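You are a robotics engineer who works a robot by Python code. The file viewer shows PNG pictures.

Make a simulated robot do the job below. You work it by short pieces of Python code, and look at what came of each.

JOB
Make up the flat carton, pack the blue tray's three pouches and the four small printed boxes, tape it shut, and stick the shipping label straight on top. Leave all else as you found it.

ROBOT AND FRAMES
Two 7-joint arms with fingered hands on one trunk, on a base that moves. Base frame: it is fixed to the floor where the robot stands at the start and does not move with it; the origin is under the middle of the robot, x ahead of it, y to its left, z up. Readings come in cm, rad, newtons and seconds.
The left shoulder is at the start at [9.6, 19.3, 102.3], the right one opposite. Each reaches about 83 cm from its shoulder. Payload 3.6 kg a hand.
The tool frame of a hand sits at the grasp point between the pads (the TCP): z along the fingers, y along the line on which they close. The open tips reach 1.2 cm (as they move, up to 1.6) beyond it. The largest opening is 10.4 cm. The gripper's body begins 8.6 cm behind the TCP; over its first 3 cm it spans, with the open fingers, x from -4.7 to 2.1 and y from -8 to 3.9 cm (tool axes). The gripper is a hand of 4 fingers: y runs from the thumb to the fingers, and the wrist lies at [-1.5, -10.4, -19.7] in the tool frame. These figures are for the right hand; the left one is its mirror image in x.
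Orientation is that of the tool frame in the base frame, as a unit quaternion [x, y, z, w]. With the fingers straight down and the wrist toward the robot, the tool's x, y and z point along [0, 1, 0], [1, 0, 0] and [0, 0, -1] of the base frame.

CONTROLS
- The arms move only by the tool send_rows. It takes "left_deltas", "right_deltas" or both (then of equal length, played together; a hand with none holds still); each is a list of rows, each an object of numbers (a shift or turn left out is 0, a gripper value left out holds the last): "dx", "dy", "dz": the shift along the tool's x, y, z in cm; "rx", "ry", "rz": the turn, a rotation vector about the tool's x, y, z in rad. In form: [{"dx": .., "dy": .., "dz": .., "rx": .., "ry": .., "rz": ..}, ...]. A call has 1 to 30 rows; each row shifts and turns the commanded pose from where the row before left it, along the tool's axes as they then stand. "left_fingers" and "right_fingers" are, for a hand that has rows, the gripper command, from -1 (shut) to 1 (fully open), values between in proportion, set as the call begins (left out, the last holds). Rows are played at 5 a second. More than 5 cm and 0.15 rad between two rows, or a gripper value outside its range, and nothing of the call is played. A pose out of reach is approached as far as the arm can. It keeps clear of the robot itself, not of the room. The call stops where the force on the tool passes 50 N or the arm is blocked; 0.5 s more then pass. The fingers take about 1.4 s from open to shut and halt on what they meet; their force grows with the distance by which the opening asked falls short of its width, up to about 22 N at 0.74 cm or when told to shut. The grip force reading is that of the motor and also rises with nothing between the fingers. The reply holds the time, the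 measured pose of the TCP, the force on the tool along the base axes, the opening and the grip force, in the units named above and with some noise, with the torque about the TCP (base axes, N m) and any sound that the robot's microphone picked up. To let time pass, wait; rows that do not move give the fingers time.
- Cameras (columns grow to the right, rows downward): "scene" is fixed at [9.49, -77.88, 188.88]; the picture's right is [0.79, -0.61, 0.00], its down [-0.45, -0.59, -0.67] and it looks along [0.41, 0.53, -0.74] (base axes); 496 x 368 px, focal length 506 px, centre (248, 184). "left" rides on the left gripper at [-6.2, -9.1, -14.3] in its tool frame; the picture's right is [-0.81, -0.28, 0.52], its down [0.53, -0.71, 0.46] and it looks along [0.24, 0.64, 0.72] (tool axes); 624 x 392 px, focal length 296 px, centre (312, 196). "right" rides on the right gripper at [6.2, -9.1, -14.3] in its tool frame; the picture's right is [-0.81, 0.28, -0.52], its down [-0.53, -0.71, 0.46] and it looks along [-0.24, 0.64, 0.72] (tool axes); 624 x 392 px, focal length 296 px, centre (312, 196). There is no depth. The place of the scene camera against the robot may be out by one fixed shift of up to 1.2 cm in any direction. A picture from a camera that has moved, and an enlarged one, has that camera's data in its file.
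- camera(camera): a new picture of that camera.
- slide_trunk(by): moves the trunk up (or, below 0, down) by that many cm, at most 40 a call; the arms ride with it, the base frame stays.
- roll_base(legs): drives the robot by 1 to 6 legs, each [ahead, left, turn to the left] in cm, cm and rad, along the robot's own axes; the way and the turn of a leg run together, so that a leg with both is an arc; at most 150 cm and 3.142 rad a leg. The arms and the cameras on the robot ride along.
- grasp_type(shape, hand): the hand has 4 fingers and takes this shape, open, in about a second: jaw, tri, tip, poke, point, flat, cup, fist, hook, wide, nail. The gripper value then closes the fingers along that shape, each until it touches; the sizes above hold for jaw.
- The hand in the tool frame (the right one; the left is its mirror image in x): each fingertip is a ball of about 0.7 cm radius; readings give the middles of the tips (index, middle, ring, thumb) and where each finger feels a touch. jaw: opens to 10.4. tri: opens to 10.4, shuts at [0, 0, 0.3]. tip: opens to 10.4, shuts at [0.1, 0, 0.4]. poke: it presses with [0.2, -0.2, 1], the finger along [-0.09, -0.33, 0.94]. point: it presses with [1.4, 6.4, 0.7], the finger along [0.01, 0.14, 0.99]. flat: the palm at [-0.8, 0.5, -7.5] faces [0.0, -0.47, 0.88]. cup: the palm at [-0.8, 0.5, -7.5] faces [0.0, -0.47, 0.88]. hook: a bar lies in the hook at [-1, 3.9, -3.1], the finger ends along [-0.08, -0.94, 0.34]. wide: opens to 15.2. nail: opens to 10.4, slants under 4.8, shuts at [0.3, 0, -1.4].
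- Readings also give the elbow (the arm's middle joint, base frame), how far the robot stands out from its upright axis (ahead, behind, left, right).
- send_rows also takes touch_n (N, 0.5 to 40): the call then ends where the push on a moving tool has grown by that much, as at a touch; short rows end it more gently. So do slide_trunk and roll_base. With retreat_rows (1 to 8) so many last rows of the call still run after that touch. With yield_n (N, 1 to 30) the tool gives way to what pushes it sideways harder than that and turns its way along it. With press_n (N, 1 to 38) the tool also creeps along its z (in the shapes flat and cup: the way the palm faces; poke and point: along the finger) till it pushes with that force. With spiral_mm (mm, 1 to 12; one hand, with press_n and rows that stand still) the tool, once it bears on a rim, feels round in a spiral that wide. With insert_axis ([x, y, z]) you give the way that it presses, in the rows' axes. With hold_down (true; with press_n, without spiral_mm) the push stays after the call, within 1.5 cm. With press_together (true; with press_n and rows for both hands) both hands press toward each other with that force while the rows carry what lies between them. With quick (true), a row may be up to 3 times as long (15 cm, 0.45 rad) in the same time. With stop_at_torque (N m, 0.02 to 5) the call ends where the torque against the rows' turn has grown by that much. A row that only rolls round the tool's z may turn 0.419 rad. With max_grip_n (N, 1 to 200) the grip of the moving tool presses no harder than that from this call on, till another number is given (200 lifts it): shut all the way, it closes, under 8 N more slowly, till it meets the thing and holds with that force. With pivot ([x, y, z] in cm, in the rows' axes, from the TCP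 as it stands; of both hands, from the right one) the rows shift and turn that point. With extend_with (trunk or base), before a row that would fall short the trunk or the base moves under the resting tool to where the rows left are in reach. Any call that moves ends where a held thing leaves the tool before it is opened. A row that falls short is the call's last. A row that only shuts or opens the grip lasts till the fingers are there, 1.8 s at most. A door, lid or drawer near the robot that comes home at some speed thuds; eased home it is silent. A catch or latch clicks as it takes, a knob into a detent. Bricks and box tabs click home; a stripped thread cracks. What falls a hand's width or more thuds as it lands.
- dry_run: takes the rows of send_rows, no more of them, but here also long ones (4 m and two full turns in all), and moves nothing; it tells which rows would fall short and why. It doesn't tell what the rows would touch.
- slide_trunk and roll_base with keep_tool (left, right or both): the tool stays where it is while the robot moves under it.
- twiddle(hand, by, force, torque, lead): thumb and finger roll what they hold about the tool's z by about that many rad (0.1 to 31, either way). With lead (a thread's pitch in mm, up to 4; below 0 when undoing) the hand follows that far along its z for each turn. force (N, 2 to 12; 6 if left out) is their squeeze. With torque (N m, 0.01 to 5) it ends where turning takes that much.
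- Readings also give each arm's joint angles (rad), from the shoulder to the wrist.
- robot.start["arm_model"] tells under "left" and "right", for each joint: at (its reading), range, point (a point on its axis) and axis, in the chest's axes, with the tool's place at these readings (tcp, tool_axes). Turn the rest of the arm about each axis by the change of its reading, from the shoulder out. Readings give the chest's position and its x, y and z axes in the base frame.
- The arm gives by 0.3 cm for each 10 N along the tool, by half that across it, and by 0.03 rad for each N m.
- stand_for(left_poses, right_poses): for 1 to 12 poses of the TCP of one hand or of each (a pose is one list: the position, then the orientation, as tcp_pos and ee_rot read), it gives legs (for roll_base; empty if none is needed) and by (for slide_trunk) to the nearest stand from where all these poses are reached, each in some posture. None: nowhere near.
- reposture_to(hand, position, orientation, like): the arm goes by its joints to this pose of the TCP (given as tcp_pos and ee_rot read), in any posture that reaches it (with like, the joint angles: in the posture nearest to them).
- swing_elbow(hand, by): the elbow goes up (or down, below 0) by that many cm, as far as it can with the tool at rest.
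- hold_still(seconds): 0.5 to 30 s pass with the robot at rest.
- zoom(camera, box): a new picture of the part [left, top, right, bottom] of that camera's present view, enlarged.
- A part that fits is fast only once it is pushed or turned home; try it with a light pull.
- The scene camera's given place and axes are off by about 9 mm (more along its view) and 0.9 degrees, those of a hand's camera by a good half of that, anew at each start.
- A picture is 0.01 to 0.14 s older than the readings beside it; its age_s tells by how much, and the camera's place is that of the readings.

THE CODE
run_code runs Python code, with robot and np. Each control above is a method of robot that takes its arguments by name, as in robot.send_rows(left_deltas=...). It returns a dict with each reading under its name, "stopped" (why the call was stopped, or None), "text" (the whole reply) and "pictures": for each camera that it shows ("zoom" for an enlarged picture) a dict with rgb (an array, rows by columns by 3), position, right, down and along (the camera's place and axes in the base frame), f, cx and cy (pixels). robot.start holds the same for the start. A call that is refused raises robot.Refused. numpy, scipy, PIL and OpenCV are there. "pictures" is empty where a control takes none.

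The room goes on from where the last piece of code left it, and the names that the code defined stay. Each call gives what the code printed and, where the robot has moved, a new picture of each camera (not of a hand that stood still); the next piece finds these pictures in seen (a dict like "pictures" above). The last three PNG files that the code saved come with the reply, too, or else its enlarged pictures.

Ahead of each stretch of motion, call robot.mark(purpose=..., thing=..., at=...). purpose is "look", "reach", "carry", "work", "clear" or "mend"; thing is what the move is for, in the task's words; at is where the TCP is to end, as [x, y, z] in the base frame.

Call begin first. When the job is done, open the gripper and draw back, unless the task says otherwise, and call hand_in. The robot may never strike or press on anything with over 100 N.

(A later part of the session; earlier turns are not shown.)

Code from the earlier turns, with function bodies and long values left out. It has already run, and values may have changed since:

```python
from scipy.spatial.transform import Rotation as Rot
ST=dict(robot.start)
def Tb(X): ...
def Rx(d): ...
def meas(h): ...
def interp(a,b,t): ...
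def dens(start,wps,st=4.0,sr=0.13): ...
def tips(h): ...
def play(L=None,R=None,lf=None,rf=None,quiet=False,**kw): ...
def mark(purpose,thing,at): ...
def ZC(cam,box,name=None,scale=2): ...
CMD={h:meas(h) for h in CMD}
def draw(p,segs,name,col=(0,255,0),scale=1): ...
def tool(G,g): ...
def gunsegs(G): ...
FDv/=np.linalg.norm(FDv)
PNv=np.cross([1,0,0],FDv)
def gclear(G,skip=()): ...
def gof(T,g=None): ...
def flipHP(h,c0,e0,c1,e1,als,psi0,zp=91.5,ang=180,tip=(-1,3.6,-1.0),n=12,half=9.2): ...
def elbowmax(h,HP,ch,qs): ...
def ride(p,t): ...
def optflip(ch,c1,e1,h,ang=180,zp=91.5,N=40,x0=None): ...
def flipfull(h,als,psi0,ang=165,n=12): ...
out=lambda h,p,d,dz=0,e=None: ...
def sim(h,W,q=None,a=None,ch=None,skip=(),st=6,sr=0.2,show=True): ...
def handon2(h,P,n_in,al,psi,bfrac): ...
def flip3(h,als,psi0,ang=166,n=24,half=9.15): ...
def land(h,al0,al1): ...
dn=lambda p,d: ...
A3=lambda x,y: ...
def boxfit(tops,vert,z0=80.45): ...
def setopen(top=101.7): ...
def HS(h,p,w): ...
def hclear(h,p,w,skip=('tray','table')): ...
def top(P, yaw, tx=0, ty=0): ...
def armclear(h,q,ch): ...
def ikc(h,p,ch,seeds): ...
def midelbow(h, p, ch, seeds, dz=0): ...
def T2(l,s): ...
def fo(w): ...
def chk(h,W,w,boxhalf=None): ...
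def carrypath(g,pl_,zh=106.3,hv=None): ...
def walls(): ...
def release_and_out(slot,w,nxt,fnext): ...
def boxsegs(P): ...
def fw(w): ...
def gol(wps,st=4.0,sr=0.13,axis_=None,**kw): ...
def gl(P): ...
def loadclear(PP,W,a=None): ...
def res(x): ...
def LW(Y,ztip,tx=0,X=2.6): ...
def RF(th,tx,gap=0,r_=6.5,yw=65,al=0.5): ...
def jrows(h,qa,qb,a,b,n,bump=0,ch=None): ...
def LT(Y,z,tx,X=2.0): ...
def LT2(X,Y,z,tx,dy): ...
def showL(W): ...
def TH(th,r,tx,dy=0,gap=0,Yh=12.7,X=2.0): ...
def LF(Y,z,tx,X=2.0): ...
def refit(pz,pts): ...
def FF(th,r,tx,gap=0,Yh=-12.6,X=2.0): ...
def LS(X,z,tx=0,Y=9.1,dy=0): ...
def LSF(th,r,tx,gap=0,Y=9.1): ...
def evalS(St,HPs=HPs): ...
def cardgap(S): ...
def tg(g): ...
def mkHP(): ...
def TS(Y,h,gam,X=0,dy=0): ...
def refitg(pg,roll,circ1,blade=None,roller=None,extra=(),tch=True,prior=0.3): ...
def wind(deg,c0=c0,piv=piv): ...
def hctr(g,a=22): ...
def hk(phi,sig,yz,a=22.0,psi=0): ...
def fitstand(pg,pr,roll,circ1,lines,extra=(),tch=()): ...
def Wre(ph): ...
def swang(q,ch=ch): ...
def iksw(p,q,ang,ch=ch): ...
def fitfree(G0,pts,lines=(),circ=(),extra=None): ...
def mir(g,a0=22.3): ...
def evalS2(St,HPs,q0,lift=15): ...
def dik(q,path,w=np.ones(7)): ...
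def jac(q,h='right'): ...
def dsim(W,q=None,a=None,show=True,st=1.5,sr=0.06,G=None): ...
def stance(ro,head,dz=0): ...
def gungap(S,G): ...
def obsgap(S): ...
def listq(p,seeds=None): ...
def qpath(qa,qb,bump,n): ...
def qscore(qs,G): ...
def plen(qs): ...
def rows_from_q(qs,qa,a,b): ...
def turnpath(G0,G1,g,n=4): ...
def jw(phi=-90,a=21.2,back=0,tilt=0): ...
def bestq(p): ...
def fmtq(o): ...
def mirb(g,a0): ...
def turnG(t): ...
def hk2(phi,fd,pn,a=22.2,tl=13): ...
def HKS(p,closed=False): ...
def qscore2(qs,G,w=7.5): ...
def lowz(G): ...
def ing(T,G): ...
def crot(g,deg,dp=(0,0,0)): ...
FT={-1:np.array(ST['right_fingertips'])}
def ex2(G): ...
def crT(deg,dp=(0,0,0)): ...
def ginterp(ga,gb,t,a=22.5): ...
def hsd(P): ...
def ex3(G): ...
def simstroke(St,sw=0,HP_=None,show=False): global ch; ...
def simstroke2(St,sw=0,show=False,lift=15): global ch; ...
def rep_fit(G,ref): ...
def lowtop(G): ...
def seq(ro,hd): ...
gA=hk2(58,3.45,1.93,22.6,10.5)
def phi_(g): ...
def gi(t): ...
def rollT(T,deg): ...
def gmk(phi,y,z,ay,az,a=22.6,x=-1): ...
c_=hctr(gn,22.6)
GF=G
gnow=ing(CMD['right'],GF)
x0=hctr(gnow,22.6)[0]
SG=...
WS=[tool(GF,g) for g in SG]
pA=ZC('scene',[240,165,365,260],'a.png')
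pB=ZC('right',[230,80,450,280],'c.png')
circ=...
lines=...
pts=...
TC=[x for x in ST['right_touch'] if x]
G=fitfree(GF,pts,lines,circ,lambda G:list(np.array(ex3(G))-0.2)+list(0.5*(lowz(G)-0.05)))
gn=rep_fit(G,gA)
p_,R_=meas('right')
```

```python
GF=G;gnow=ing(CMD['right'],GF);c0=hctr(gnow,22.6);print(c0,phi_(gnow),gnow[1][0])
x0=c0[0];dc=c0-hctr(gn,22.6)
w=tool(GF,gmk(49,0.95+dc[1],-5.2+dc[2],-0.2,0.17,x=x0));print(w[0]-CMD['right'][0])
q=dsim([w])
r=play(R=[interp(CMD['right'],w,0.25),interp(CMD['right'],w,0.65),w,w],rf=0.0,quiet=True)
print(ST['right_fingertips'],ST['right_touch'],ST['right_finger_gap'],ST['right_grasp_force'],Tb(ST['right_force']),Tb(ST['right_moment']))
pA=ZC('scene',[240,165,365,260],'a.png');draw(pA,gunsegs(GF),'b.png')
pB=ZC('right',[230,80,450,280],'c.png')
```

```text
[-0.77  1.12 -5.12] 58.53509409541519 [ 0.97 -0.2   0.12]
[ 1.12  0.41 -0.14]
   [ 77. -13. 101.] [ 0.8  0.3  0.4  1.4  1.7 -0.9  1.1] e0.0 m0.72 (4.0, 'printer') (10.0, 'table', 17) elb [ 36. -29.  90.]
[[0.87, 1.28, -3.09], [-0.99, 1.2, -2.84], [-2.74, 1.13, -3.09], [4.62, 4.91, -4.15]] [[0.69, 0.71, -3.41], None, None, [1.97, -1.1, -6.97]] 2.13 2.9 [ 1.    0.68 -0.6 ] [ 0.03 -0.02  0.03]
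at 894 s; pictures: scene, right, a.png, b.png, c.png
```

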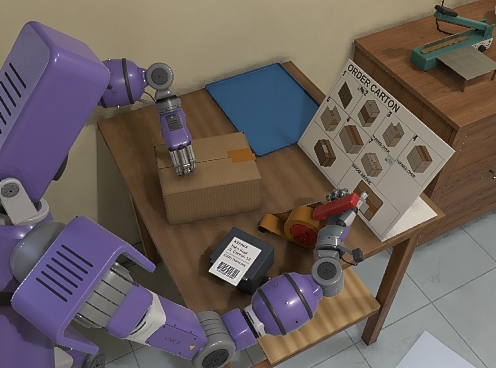

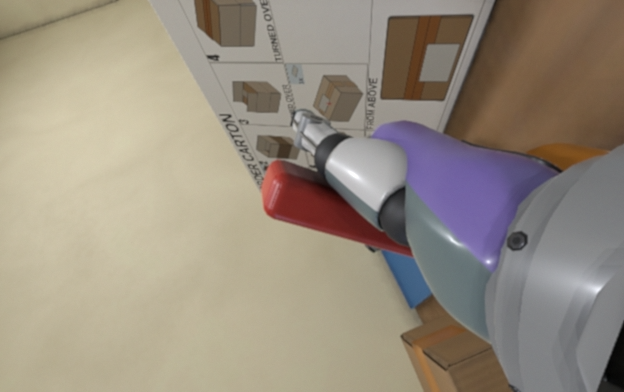

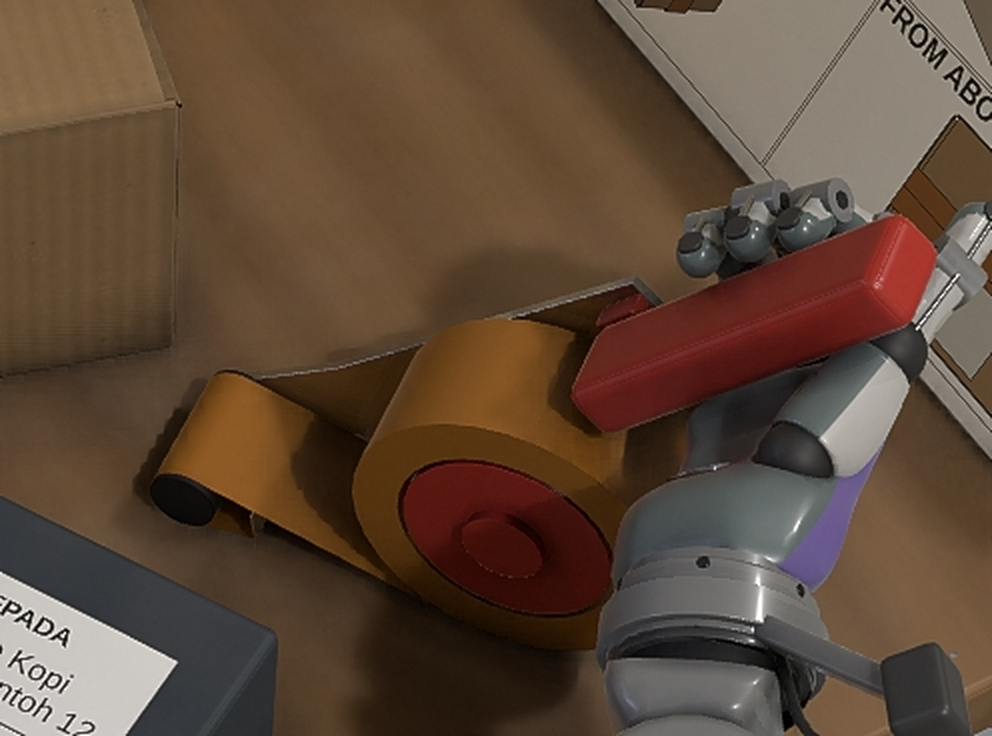

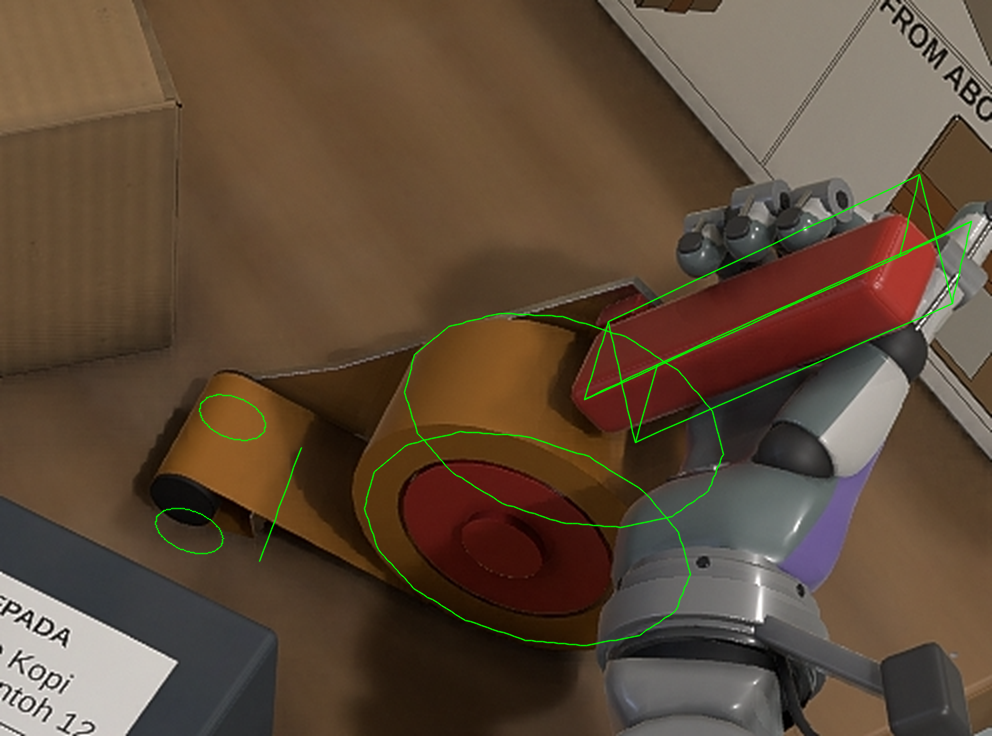

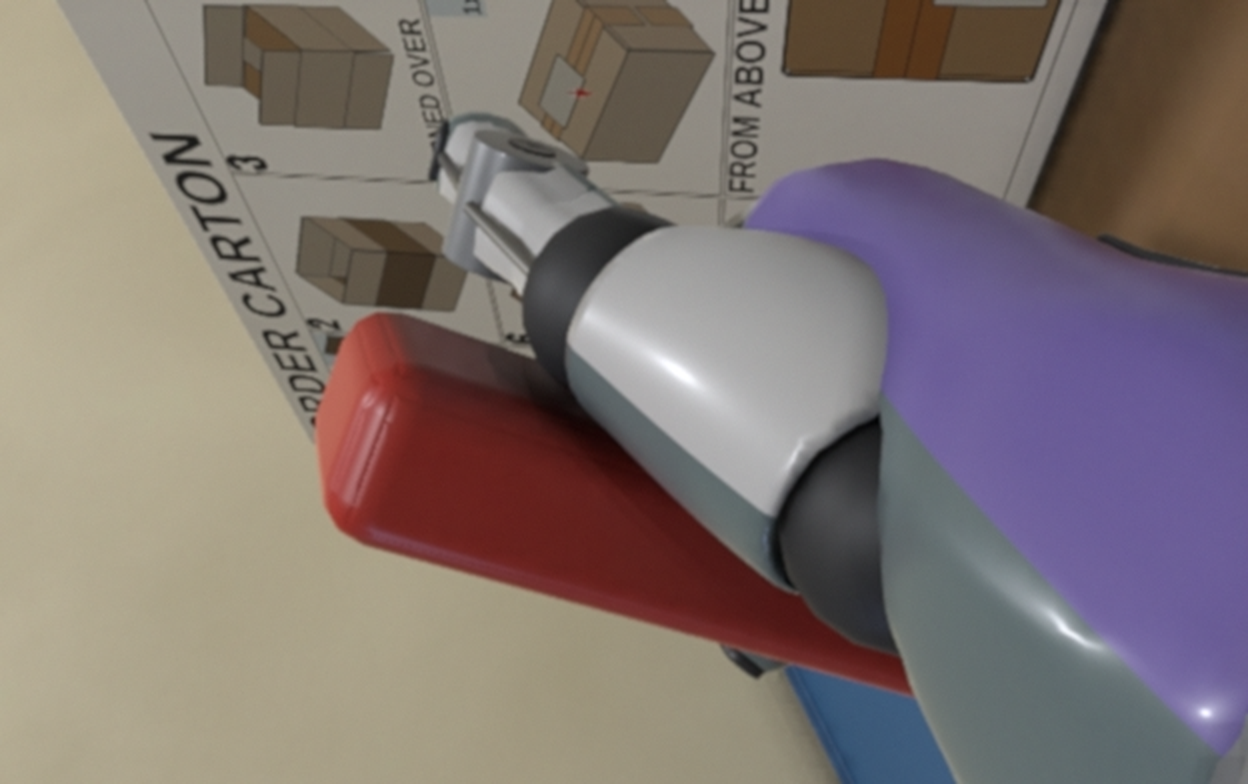

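```python
circ=[(pA,[(353,495),(372,452),(430,425),(500,430),(580,468),(385,570),(440,615),(520,645),(590,649)],(10.5,5.95,-2.55,5.4)),(pA,[(412,362),(440,334),(490,320),(550,328)],(10.5,5.95,2.55,5.4)),(pA,[(150,492),(176,474),(216,508),(190,526)],(0,0,-2.55,1.2)),(pA,[(230,371)],(0,0,2.55,1.2))]
lines=[(pA,[(605,329),(885,218)],((17,2.65,1.45),(29,2.65,1.45))),(pA,[(620,429),(895,331)],((17,4.55,-1.45),(29,4.55,-1.45))),
(pB,[(365,543),(910,694)],((17,2.6,-1.38),(29,2.6,-1.38))),(pB,[(400,315),(535,361)],((17,4.62,1.3),(29,4.62,1.3)))]
pts=[(pA,np.array([183,500]),(0,0,-2.55)),(pA,np.array([876,286]),(29.0,2.7,-1.4)),(pB,np.array([392,378]),(29.0,4.5,-1.4))]
TC=[x for x in ST['right_touch'] if x]
G=fitfree(GF,pts,lines,circ,lambda G:list(np.array(ex3(G))-0.2)+list(0.5*(lowz(G)-0.05)));gn=rep_fit(G,gA);print(phi_(gn),G[0],G[1][:,2],lowz(G),gn[1][0],'heading',np.degrees(np.arctan2(G[1][1,1],G[1][0,1])))
GF=G;gnow=ing(CMD['right'],GF);c0=hctr(gnow,22.6);x0=c0[0];dc=c0-hctr(gn,22.6);print(c0,dc)
SG=[gmk(57,1.6,-4.75,-0.22,0.14,x=-1),gmk(56,2.45,-4.4,-0.19,0.13,x=-1),gmk(48,1.95,-4.62,-0.22,0.12,x=-1),gmk(44,1.5,-4.85,-0.18,0.16,x=-1),gmk(30,0.95,-5.2,-0.17,0.21,x=-1),gmk(17,0.65,-5.35,-0.17,0.23,x=-1)]
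WS=[tool(GF,g) for g in SG];q=dsim(WS);draw(pA,gunsegs(G),'a.png')
```

```text
res [ 0.03  0.1  -0.17 -0.13  0.01 -0.01  0.19  0.03  0.24  0.   -0.02  0.02  0.06  0.07  0.07  0.19  0.06  0.03  0.04  0.07  0.06  0.07  0.12  0.02  0.19  0.26  0.35  0.06  0.16  0.03  0.01  0.06  0.18
  0.01  0.01  0.02]
roller [-14.98 -12.94 -11.56] c axis [ 0.79 -0.61 -0.01] gam 123.8 g [24.81 -0.78  3.15] [-1.99  0.59 -5.72] vs ref [-2.9 -7.8  3.8] [0.38 0.21]
53.47541449361729 [65.55 -3.07 81.34] [ 0.8   0.6  -0.01] [0.06 0.09] [ 0.96 -0.24  0.13] heading -53.81362639504143
[-1.17  0.34 -5.67] [ 0.24 -0.11 -0.03]
   [ 76. -14. 101.] [ 0.8  0.3  0.5  1.4  1.8 -0.9  1.1] e0.0 m0.72 (4.4, 'printer') (10.2, 'printer', 16) elb [ 35. -30.  90.]
   [ 75. -15. 101.] [ 0.8  0.3  0.5  1.4  1.8 -0.9  1.1] e0.0 m0.71 (5.1, 'printer') (10.2, 'printer', 16) elb [ 34. -30.  89.]
   [ 76. -14. 101.] [ 0.7  0.3  0.4  1.5  1.6 -0.8  1.3] e0.0 m0.72 (5.2, 'printer') (9.9, 'printer', 16) elb [ 34. -31.  89.]
   [ 77. -14. 100.] [ 0.7  0.3  0.4  1.6  1.5 -0.7  1.4] e0.0 m0.71 (4.2, 'printer') (8.6, 'printer', 17) elb [ 33. -31.  89.]
   [ 79. -14. 100.] [ 0.7  0.2  0.4  1.7  0.9 -0.6  1.8] e0.0 m0.62 (2.3, 'label') (7.0, 'printer', 17) elb [ 32. -28.  88.]
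   [ 80. -14.  99.] [ 0.8  0.   0.4  1.8  0.4 -0.7  2. ] e0.0 m0.44 (0.4, 'label') (7.0, 'printer', 17) elb [ 32. -22.  88.]
at 894 s; pictures: a.png
```

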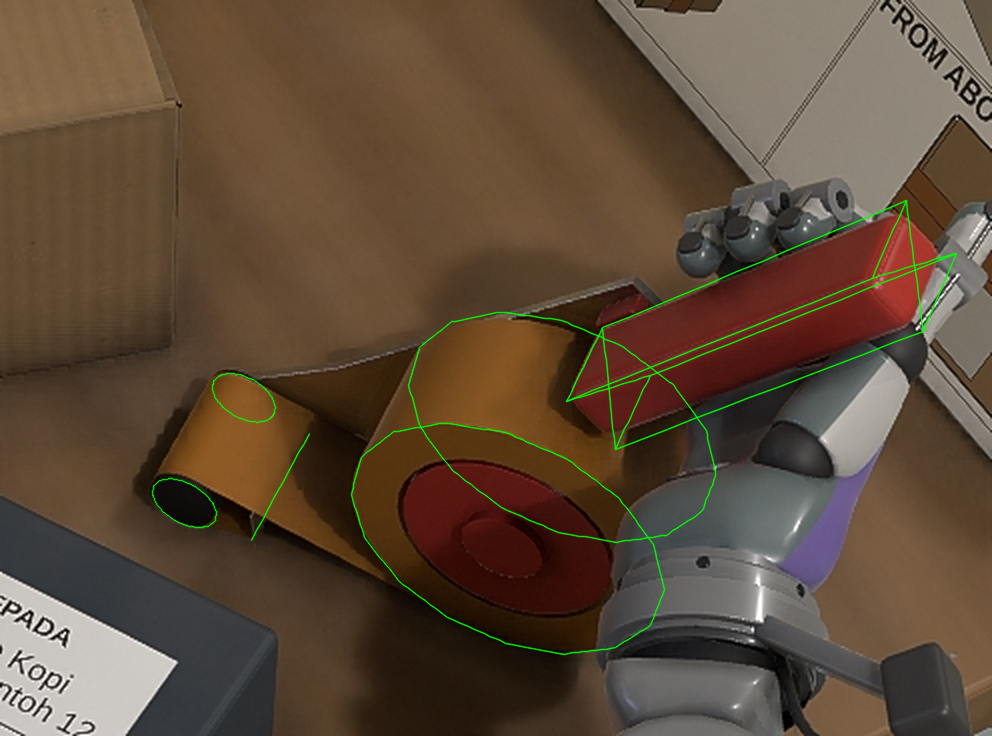

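```python
mark('mend','tape gun',WS[1][0])
r=play(R=[CMD['right']]*2+dens(CMD['right'],WS[:2],0.45,0.04),rf=1)
print(ST['right_fingertips']);print(((tips('right')-GF[0])@GF[1]).round(2))
pA=ZC('scene',[240,165,365,260],'a.png');draw(pA,gunsegs(GF),'a.png')
pB=ZC('right',[230,80,450,280],'c.png');draw(pB,gunsegs(GF),'c.png')
```

```text
t 896.6 stopped: None
  right p [ 75.21 -14.64 100.81] err [ 0.06 -0.09 -0.07] 0.3deg F [ 0.81  0.03 -1.  ] M [-0.   -0.03 -0.03] gap 3.98 grip 0.1 
      q [ 0.75  0.3   0.48  1.43  1.78 -0.92  1.05] elbow [ 34.27 -30.12  89.12]
  > left_still pressing with: 16
  > left_touch: [[-0.98, 3.89, 1.19], [0.71, 3.66, 1.24], -, [-0.41, -4.3, 1.06]]
  > right_touch: [-, -, [-3.27, 4.93, -4.5], -]
  > right joints allow a turn about the tool's z of: [1.396, -1.571]
  > stops so far: 1
[[0.87, 3.26, -1.54], [-0.98, 3.66, -0.98], [-2.94, 3.05, -1.58], [5.05, 4.91, -4.19]]
[[24.65  2.23  2.46]
 [22.84  1.61  2.96]
 [20.97  1.35  1.96]
 [28.08  6.16  2.65]]
at 897 s; pictures: scene, right, a.png, c.png
```

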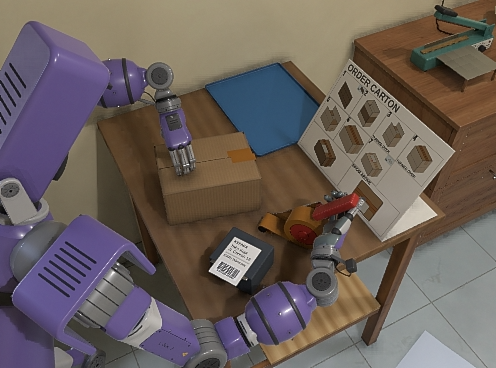

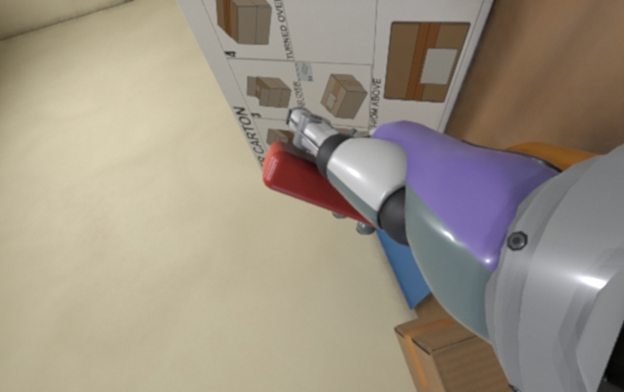

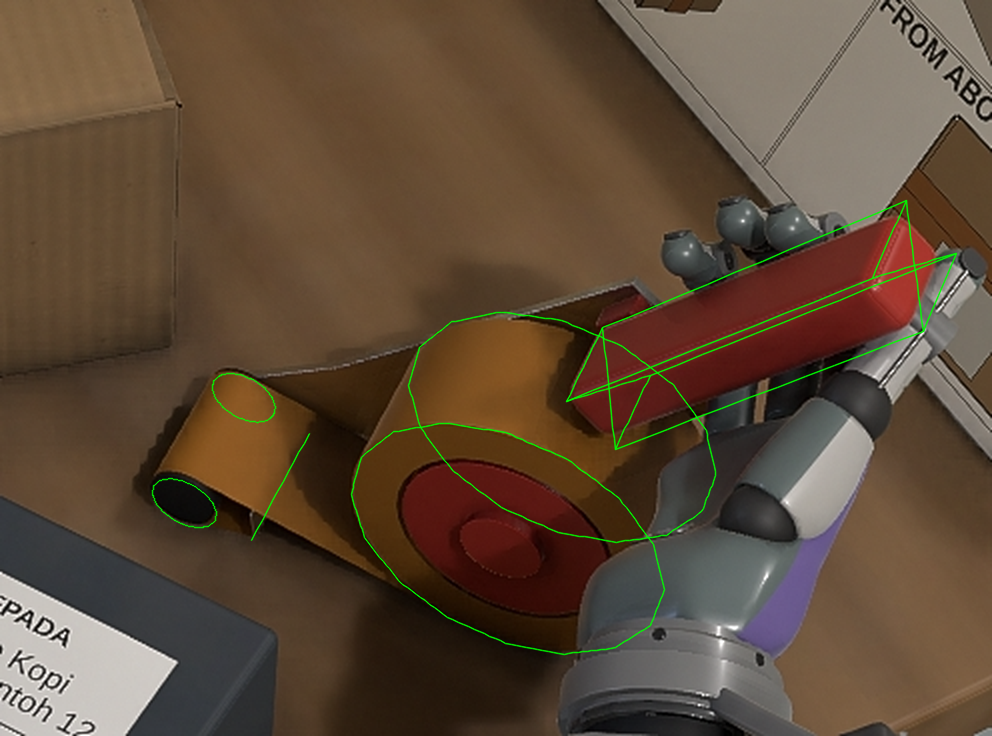

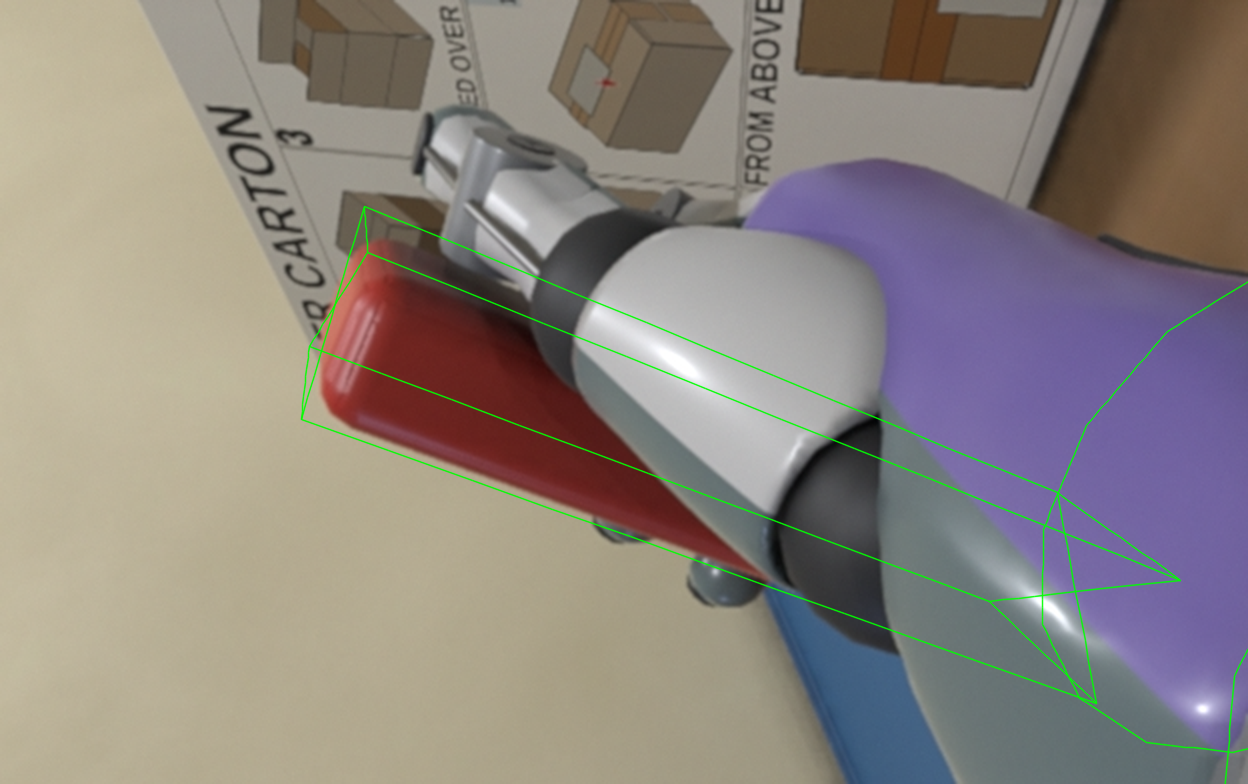

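```python
mark('reach','tape gun',WS[4][0])
w=tool(GF,gmk(46,2.0,-4.62,-0.2,0.12,x=-1))
r=play(R=[interp(WS[1],w,0.6),w,w],rf=0.5,quiet=True)
print(ST['right_fingertips'],ST['right_touch'],ST['right_finger_gap'],ST['right_grasp_force'],Tb(ST['right_force']),Tb(ST['right_moment']))
pA=ZC('scene',[240,165,365,260],'a.png');draw(pA,gunsegs(GF),'a.png')
pB=ZC('right',[230,80,450,280],'c.png')
```

```text
[[0.8, 2.03, -2.32], [-1.01, 1.96, -2.02], [-2.79, 1.82, -2.34], [5.06, 4.81, -4.2]] [[0.78, 1.68, -2.77], None, [-2.7, 2.23, -3.04], [2.88, 0.16, -6.24]] 2.9 4.4 [ 0.56  0.3  -1.  ] [ 0.17  0.01 -0.02]
at 898 s; pictures: scene, right, left, a.png, c.png
```

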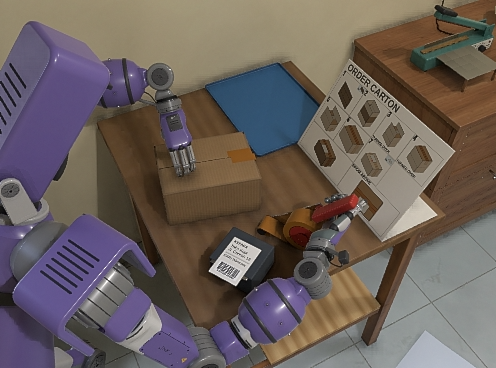

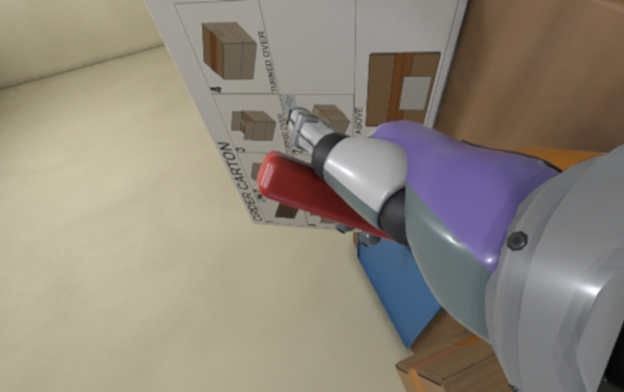

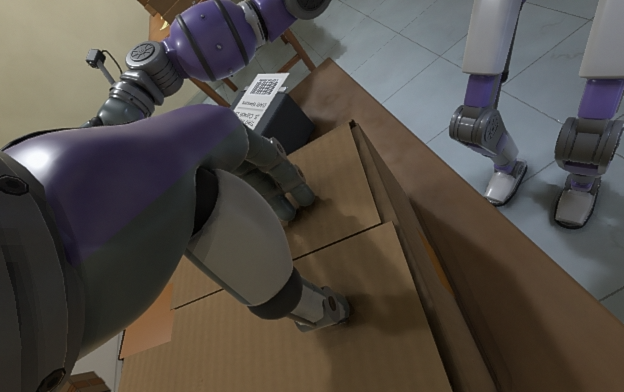

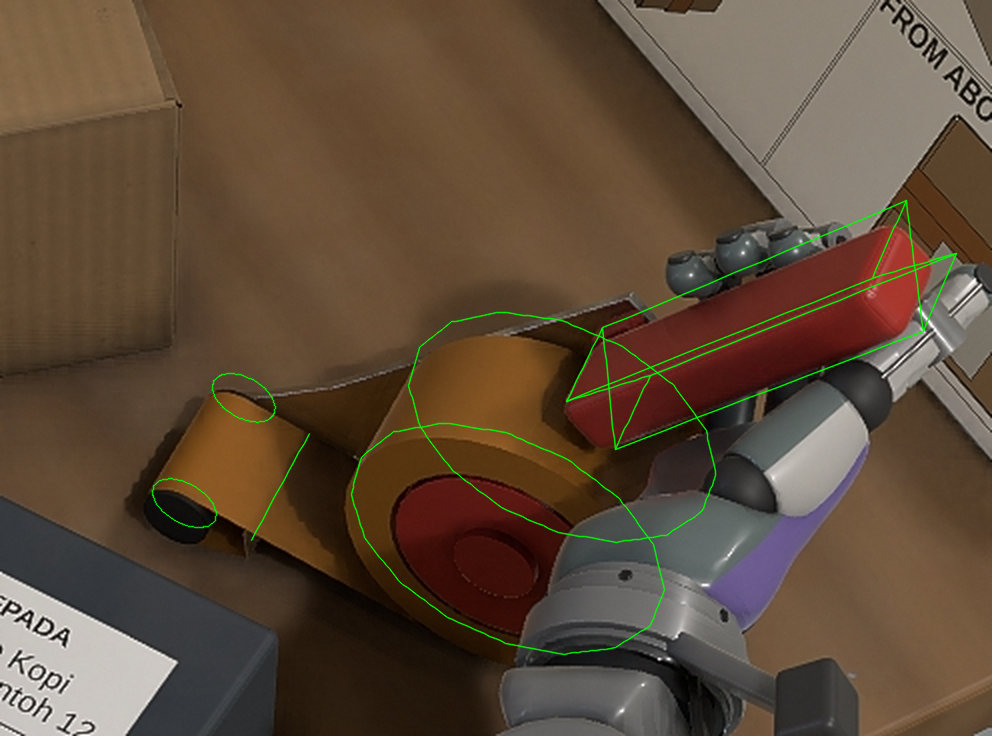

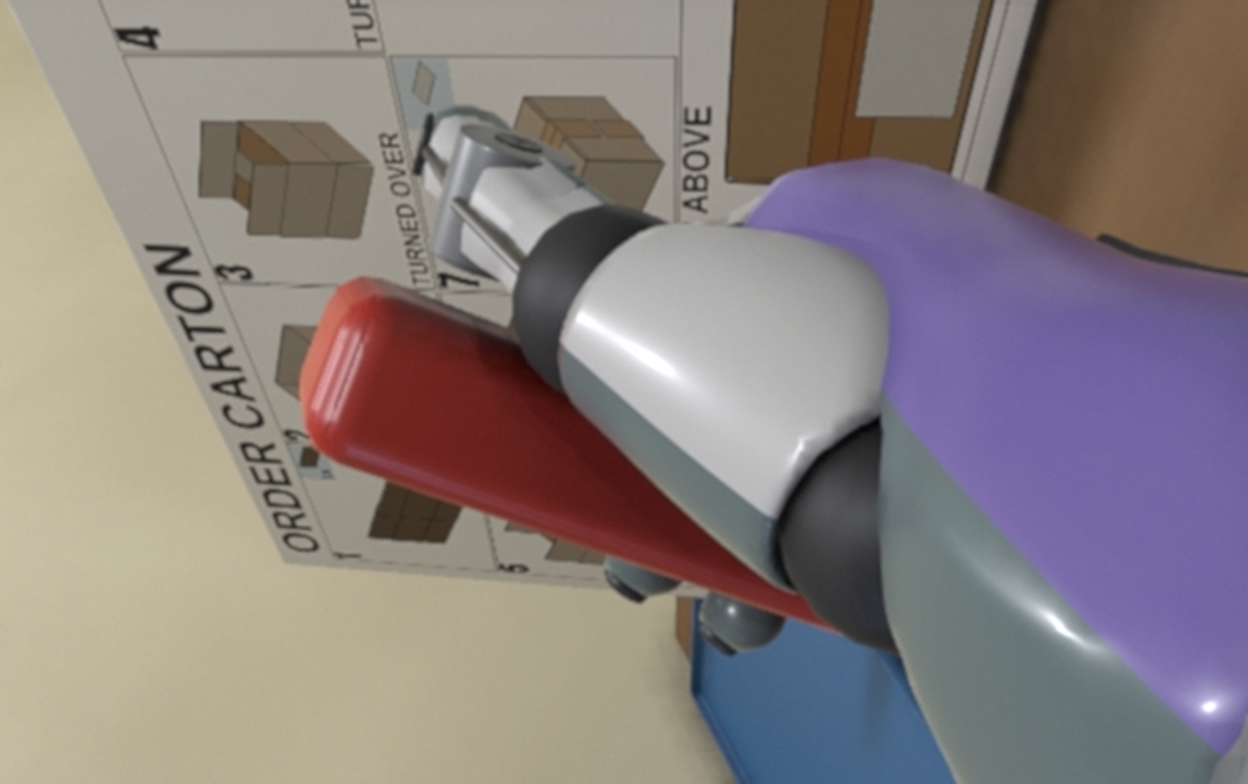

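```python
Gc=gof(CMD['right'],gmk(49,1.32,-4.72,-0.16,0.1,x=-1));print(Gc[0],np.degrees(Rot.from_matrix(GF[1].T@Gc[1]).as_rotvec()).round(1),lowz(Gc))
Rg=Gc[1]@Rx(3);pv=np.array([22.6,3.6,0]);Gc=(Gc[0]+Gc[1]@pv-Rg@pv,Rg);print(lowz(Gc))
w=tool(Gc,gmk(49,1.3,-4.95,-0.17,0.15,x=-1));print(w[0]-CMD['right'][0])
r=play(R=[interp(CMD['right'],w,0.6),w,w,w],rf=0.0,quiet=True)
print(ST['right_fingertips'],ST['right_touch'],ST['right_finger_gap'],ST['right_grasp_force'],Tb(ST['right_force']),Tb(ST['right_moment']))
pA=ZC('scene',[240,165,365,260],'a.png');draw(pA,gunsegs(Gc),'b.png')
pB=ZC('right',[230,80,450,280],'c.png')
```

```text
[64.53 -2.81 82.4 ] [-3.1 -0.9  2.3] [1.   0.58]
[1.1  0.66]
[-0.04 -0.07  0.33]
[[0.78, 1.14, -3.02], [-0.97, 1.13, -2.91], [-2.74, 0.95, -3.19], [5.06, 4.81, -4.2]] [[0.62, 0.73, -3.4], [-1.03, 0.72, -3.4], [-2.62, 1.21, -3.76], [2.29, -0.79, -6.82]] 2.12 7.3 [0.2  0.64 0.6 ] [ 0.12 -0.02  0.01]
at 899 s; pictures: scene, right, a.png, b.png, c.png
```

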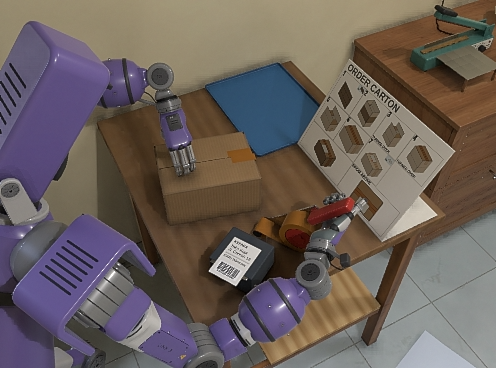

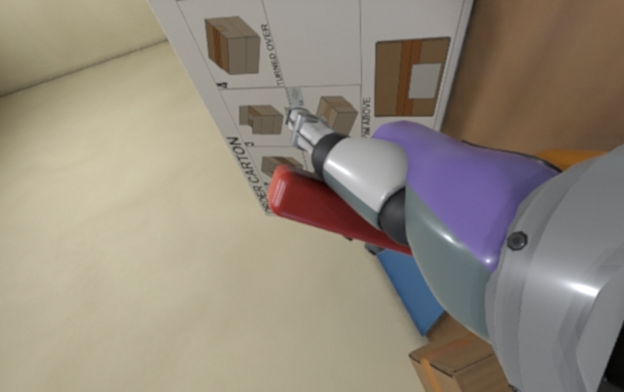

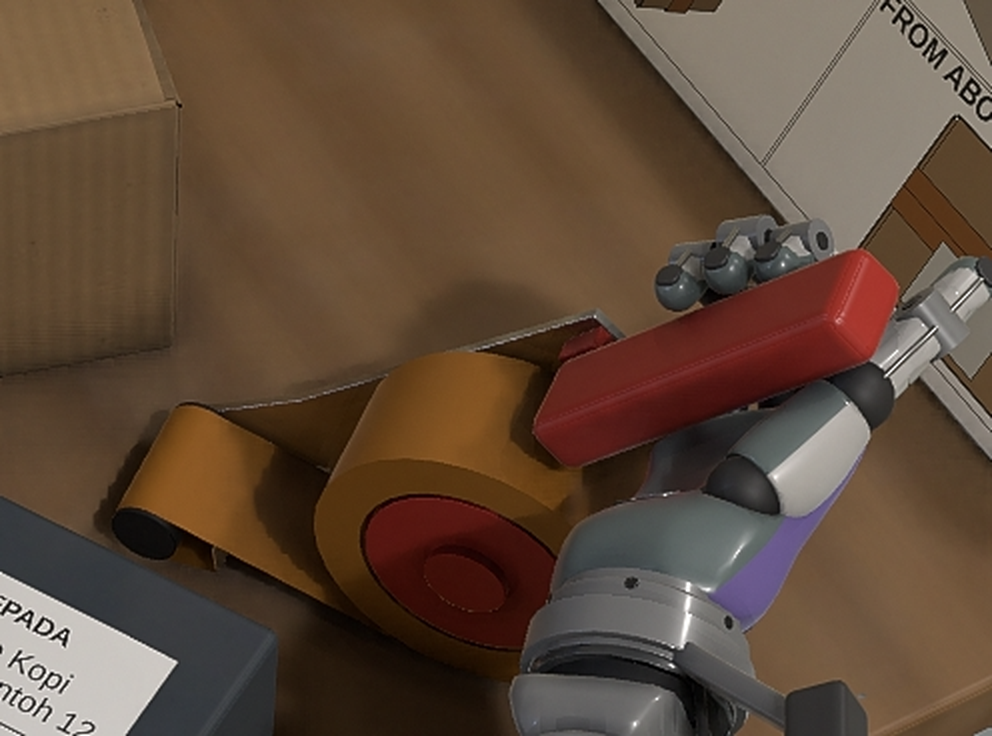

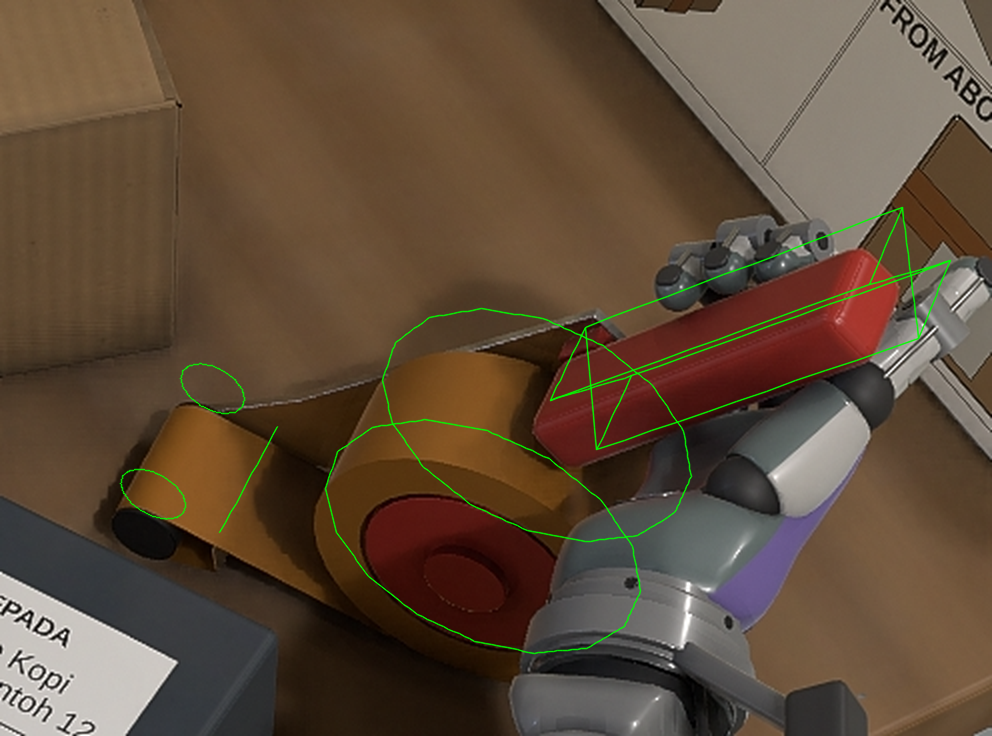

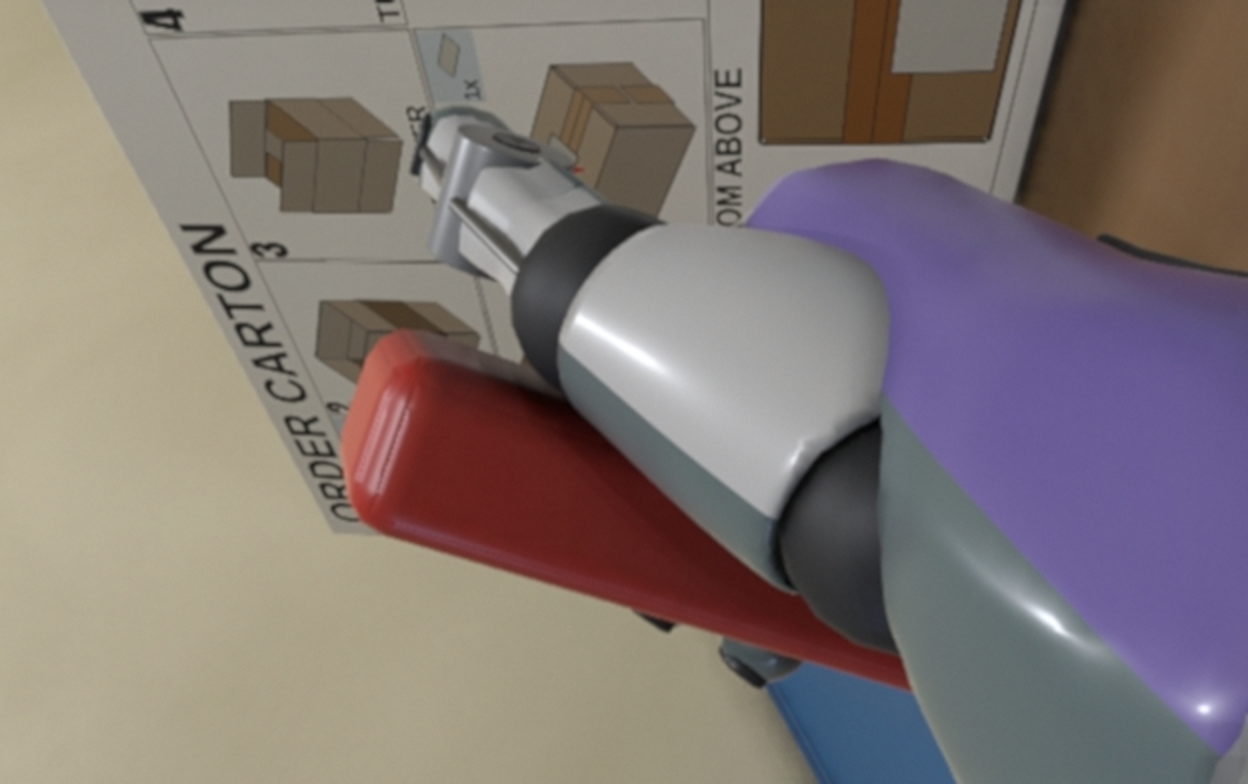

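```python
circ=[(pA,[(314,525),(332,480),(385,458),(460,468),(540,508),(345,600),(400,645),(480,678)],(10.5,5.95,-2.55,5.4)),(pA,[(380,385),(410,360),(455,351),(520,362)],(10.5,5.95,2.55,5.4)),(pA,[(111,524),(136,508),(177,541),(152,559)],(0,0,-2.55,1.2)),(pA,[(193,402)],(0,0,2.55,1.2))]
lines=[(pA,[(570,363),(845,252)],((17,2.65,1.45),(29,2.65,1.45))),(pA,[(580,464),(860,364)],((17,4.55,-1.45),(29,4.55,-1.45))),
(pB,[(385,532),(910,690)],((17,2.6,-1.38),(29,2.6,-1.38))),(pB,[(420,331),(545,372)],((17,4.62,1.3),(29,4.62,1.3)))]
pts=[(pA,np.array([144,533]),(0,0,-2.55)),(pA,np.array([838,322]),(29.0,2.7,-1.4)),(pB,np.array([412,375]),(29.0,4.5,-1.4))]
TC=[x for x in ST['right_touch'] if x]
G=fitfree(GF,pts,lines,circ,lambda G:list(np.array(ex3(G))-0.2)+[0.5*(lowz(G).min()-0.05)]);gn=rep_fit(G,gA);print(phi_(gn),G[0],G[1][:,2],lowz(G),gn[1][0],'heading',np.degrees(np.arctan2(G[1][1,1],G[1][0,1])),gclear(G,skip=('table',)))
p_,R_=meas('right')
print([((R_@np.array(t)+p_-G[0])@G[1]).round(2) for t in TC]);print(((tips('right')-G[0])@G[1]).round(2))
draw(pA,gunsegs(G),'a.png')
```

```text
res [ 0.03  0.1  -0.24 -0.23  0.14 -0.05  0.1  -0.03  0.2  -0.06 -0.02  0.05  0.04  0.03  0.07  0.06  0.05  0.14  0.22  0.03  0.04  0.1   0.08  0.16  0.24  0.34  0.06  0.12  0.03  0.03  0.1   0.11  0.3
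  0.25 -0.01 -0.01]
roller [-16.05 -11.32 -11.56] c axis [ 0.79 -0.61 -0.02] gam 123.8 g [25.26 -0.38  3.49] [-2.21  0.54 -5.79] vs ref [-8.6 -4.1  4.7] [0.31 0.5  0.45 0.19]
48.710125602949084 [63.7  -3.67 81.34] [ 0.8   0.6  -0.02] [0.04 0.1 ] [ 0.96 -0.2   0.18] heading -54.21432686898404 (4.2, 'carton')
[array([25.11,  2.73,  1.82]), array([23.52,  2.28,  1.75]), array([21.83,  2.43,  1.83]), array([26.42,  4.71, -1.51])]
[[25.25  2.75  2.39]
 [23.58  2.2   2.39]
 [21.86  1.82  2.  ]
 [28.42  7.06  4.52]]
at 899 s; pictures: a.png
```

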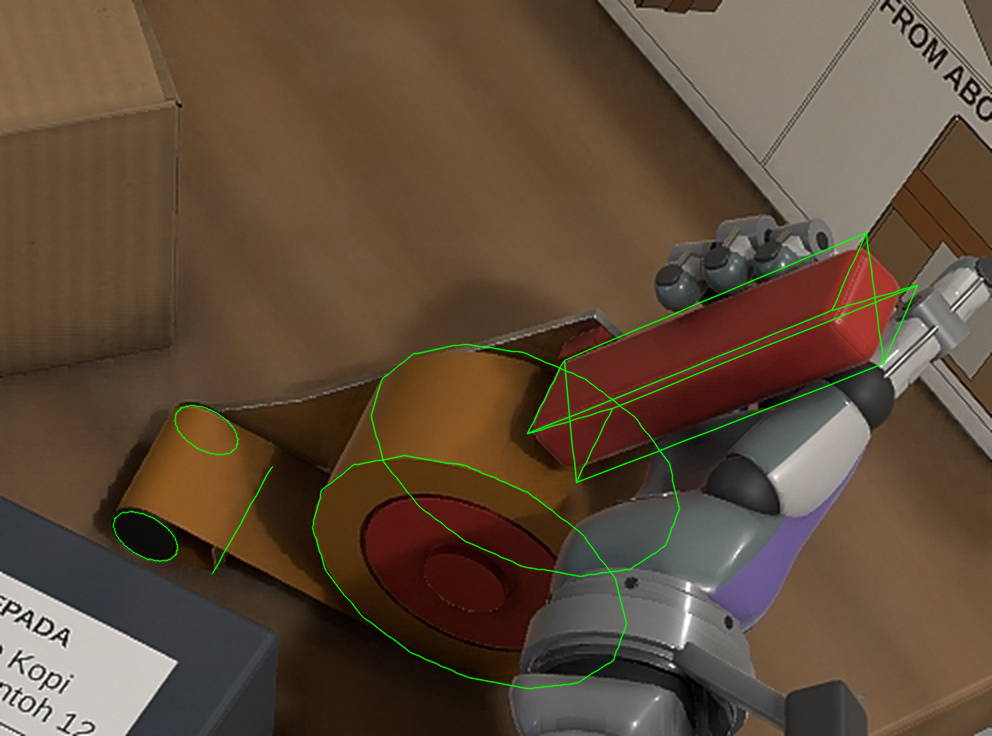

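```python
GF=G;CMD['right']=(0.5*(CMD['right'][0]+meas('right')[0]),CMD['right'][1])
SG=[gmk(48,0.75,-5.0,-0.17,0.16,a=23.1),gmk(47,1.6,-4.62,-0.14,0.13,a=22.7),gmk(47,1.9,-4.7,-0.12,0.12,a=22.5)]
WS=[tool(GF,g) for g in SG];q=dsim(WS)
mark('mend','tape gun',WS[-1][0])
r=play(R=[CMD['right']]*2+dens(CMD['right'],WS,0.4,0.04)+[WS[-1]],rf=1)
print(ST['right_fingertips']);print(((tips('right')-GF[0])@GF[1]).round(2))
pA=ZC('scene',[240,165,365,260],'a.png');draw(pA,gunsegs(GF),'a.png')
pB=ZC('right',[230,80,450,280],'c.png');draw(pB,gunsegs(GF),'c.png')
```

```text
[ 76. -14. 101.] [ 0.7  0.3  0.4  1.6  1.6 -0.7  1.2] e0.0 m0.70 (4.6, 'printer') (9.0, 'printer', 17) elb [ 33. -31.  88.]
   [ 75. -14. 101.] [ 0.7  0.3  0.4  1.6  1.6 -0.7  1.3] e0.0 m0.70 (5.0, 'printer') (8.7, 'printer', 17) elb [ 32. -31.  88.]
   [ 74. -14. 101.] [ 0.6  0.3  0.4  1.6  1.6 -0.7  1.2] e0.0 m0.69 (4.9, 'printer') (8.4, 'printer', 17) elb [ 31. -31.  88.]
t 902.1 stopped: None
  right p [ 74.27 -14.34 100.63] err [-0.05 -0.08  0.11] 0.5deg F [ 0.48 -0.43 -2.2 ] M [ 0.04 -0.01  0.  ] gap 4.01 grip 0.1 
      q [ 0.64  0.29  0.43  1.63  1.57 -0.72  1.23] elbow [ 31.37 -30.87  87.94]
  > left_still pressing with: 16
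  > left_touch: [[-0.95, 3.94, 1.16], [0.71, 3.71, 1.2], -, [-0.39, -4.22, 1.21]]
  > right_touch: [-, -, -, [3.28, 0.6, -5.9]]
  > right joints allow a turn about the tool's z of: [1.92, -1.92]
  > stops so far: 1
[[0.76, 3.3, -1.63], [-1.01, 3.69, -1.04], [-2.82, 3.01, -1.56], [4.96, 4.83, -4.25]]
[[24.5   2.58  3.06]
 [22.79  2.1   3.73]
 [21.02  1.7   2.86]
 [28.12  6.23  2.43]]
at 902 s; pictures: scene, right, a.png, c.png
```

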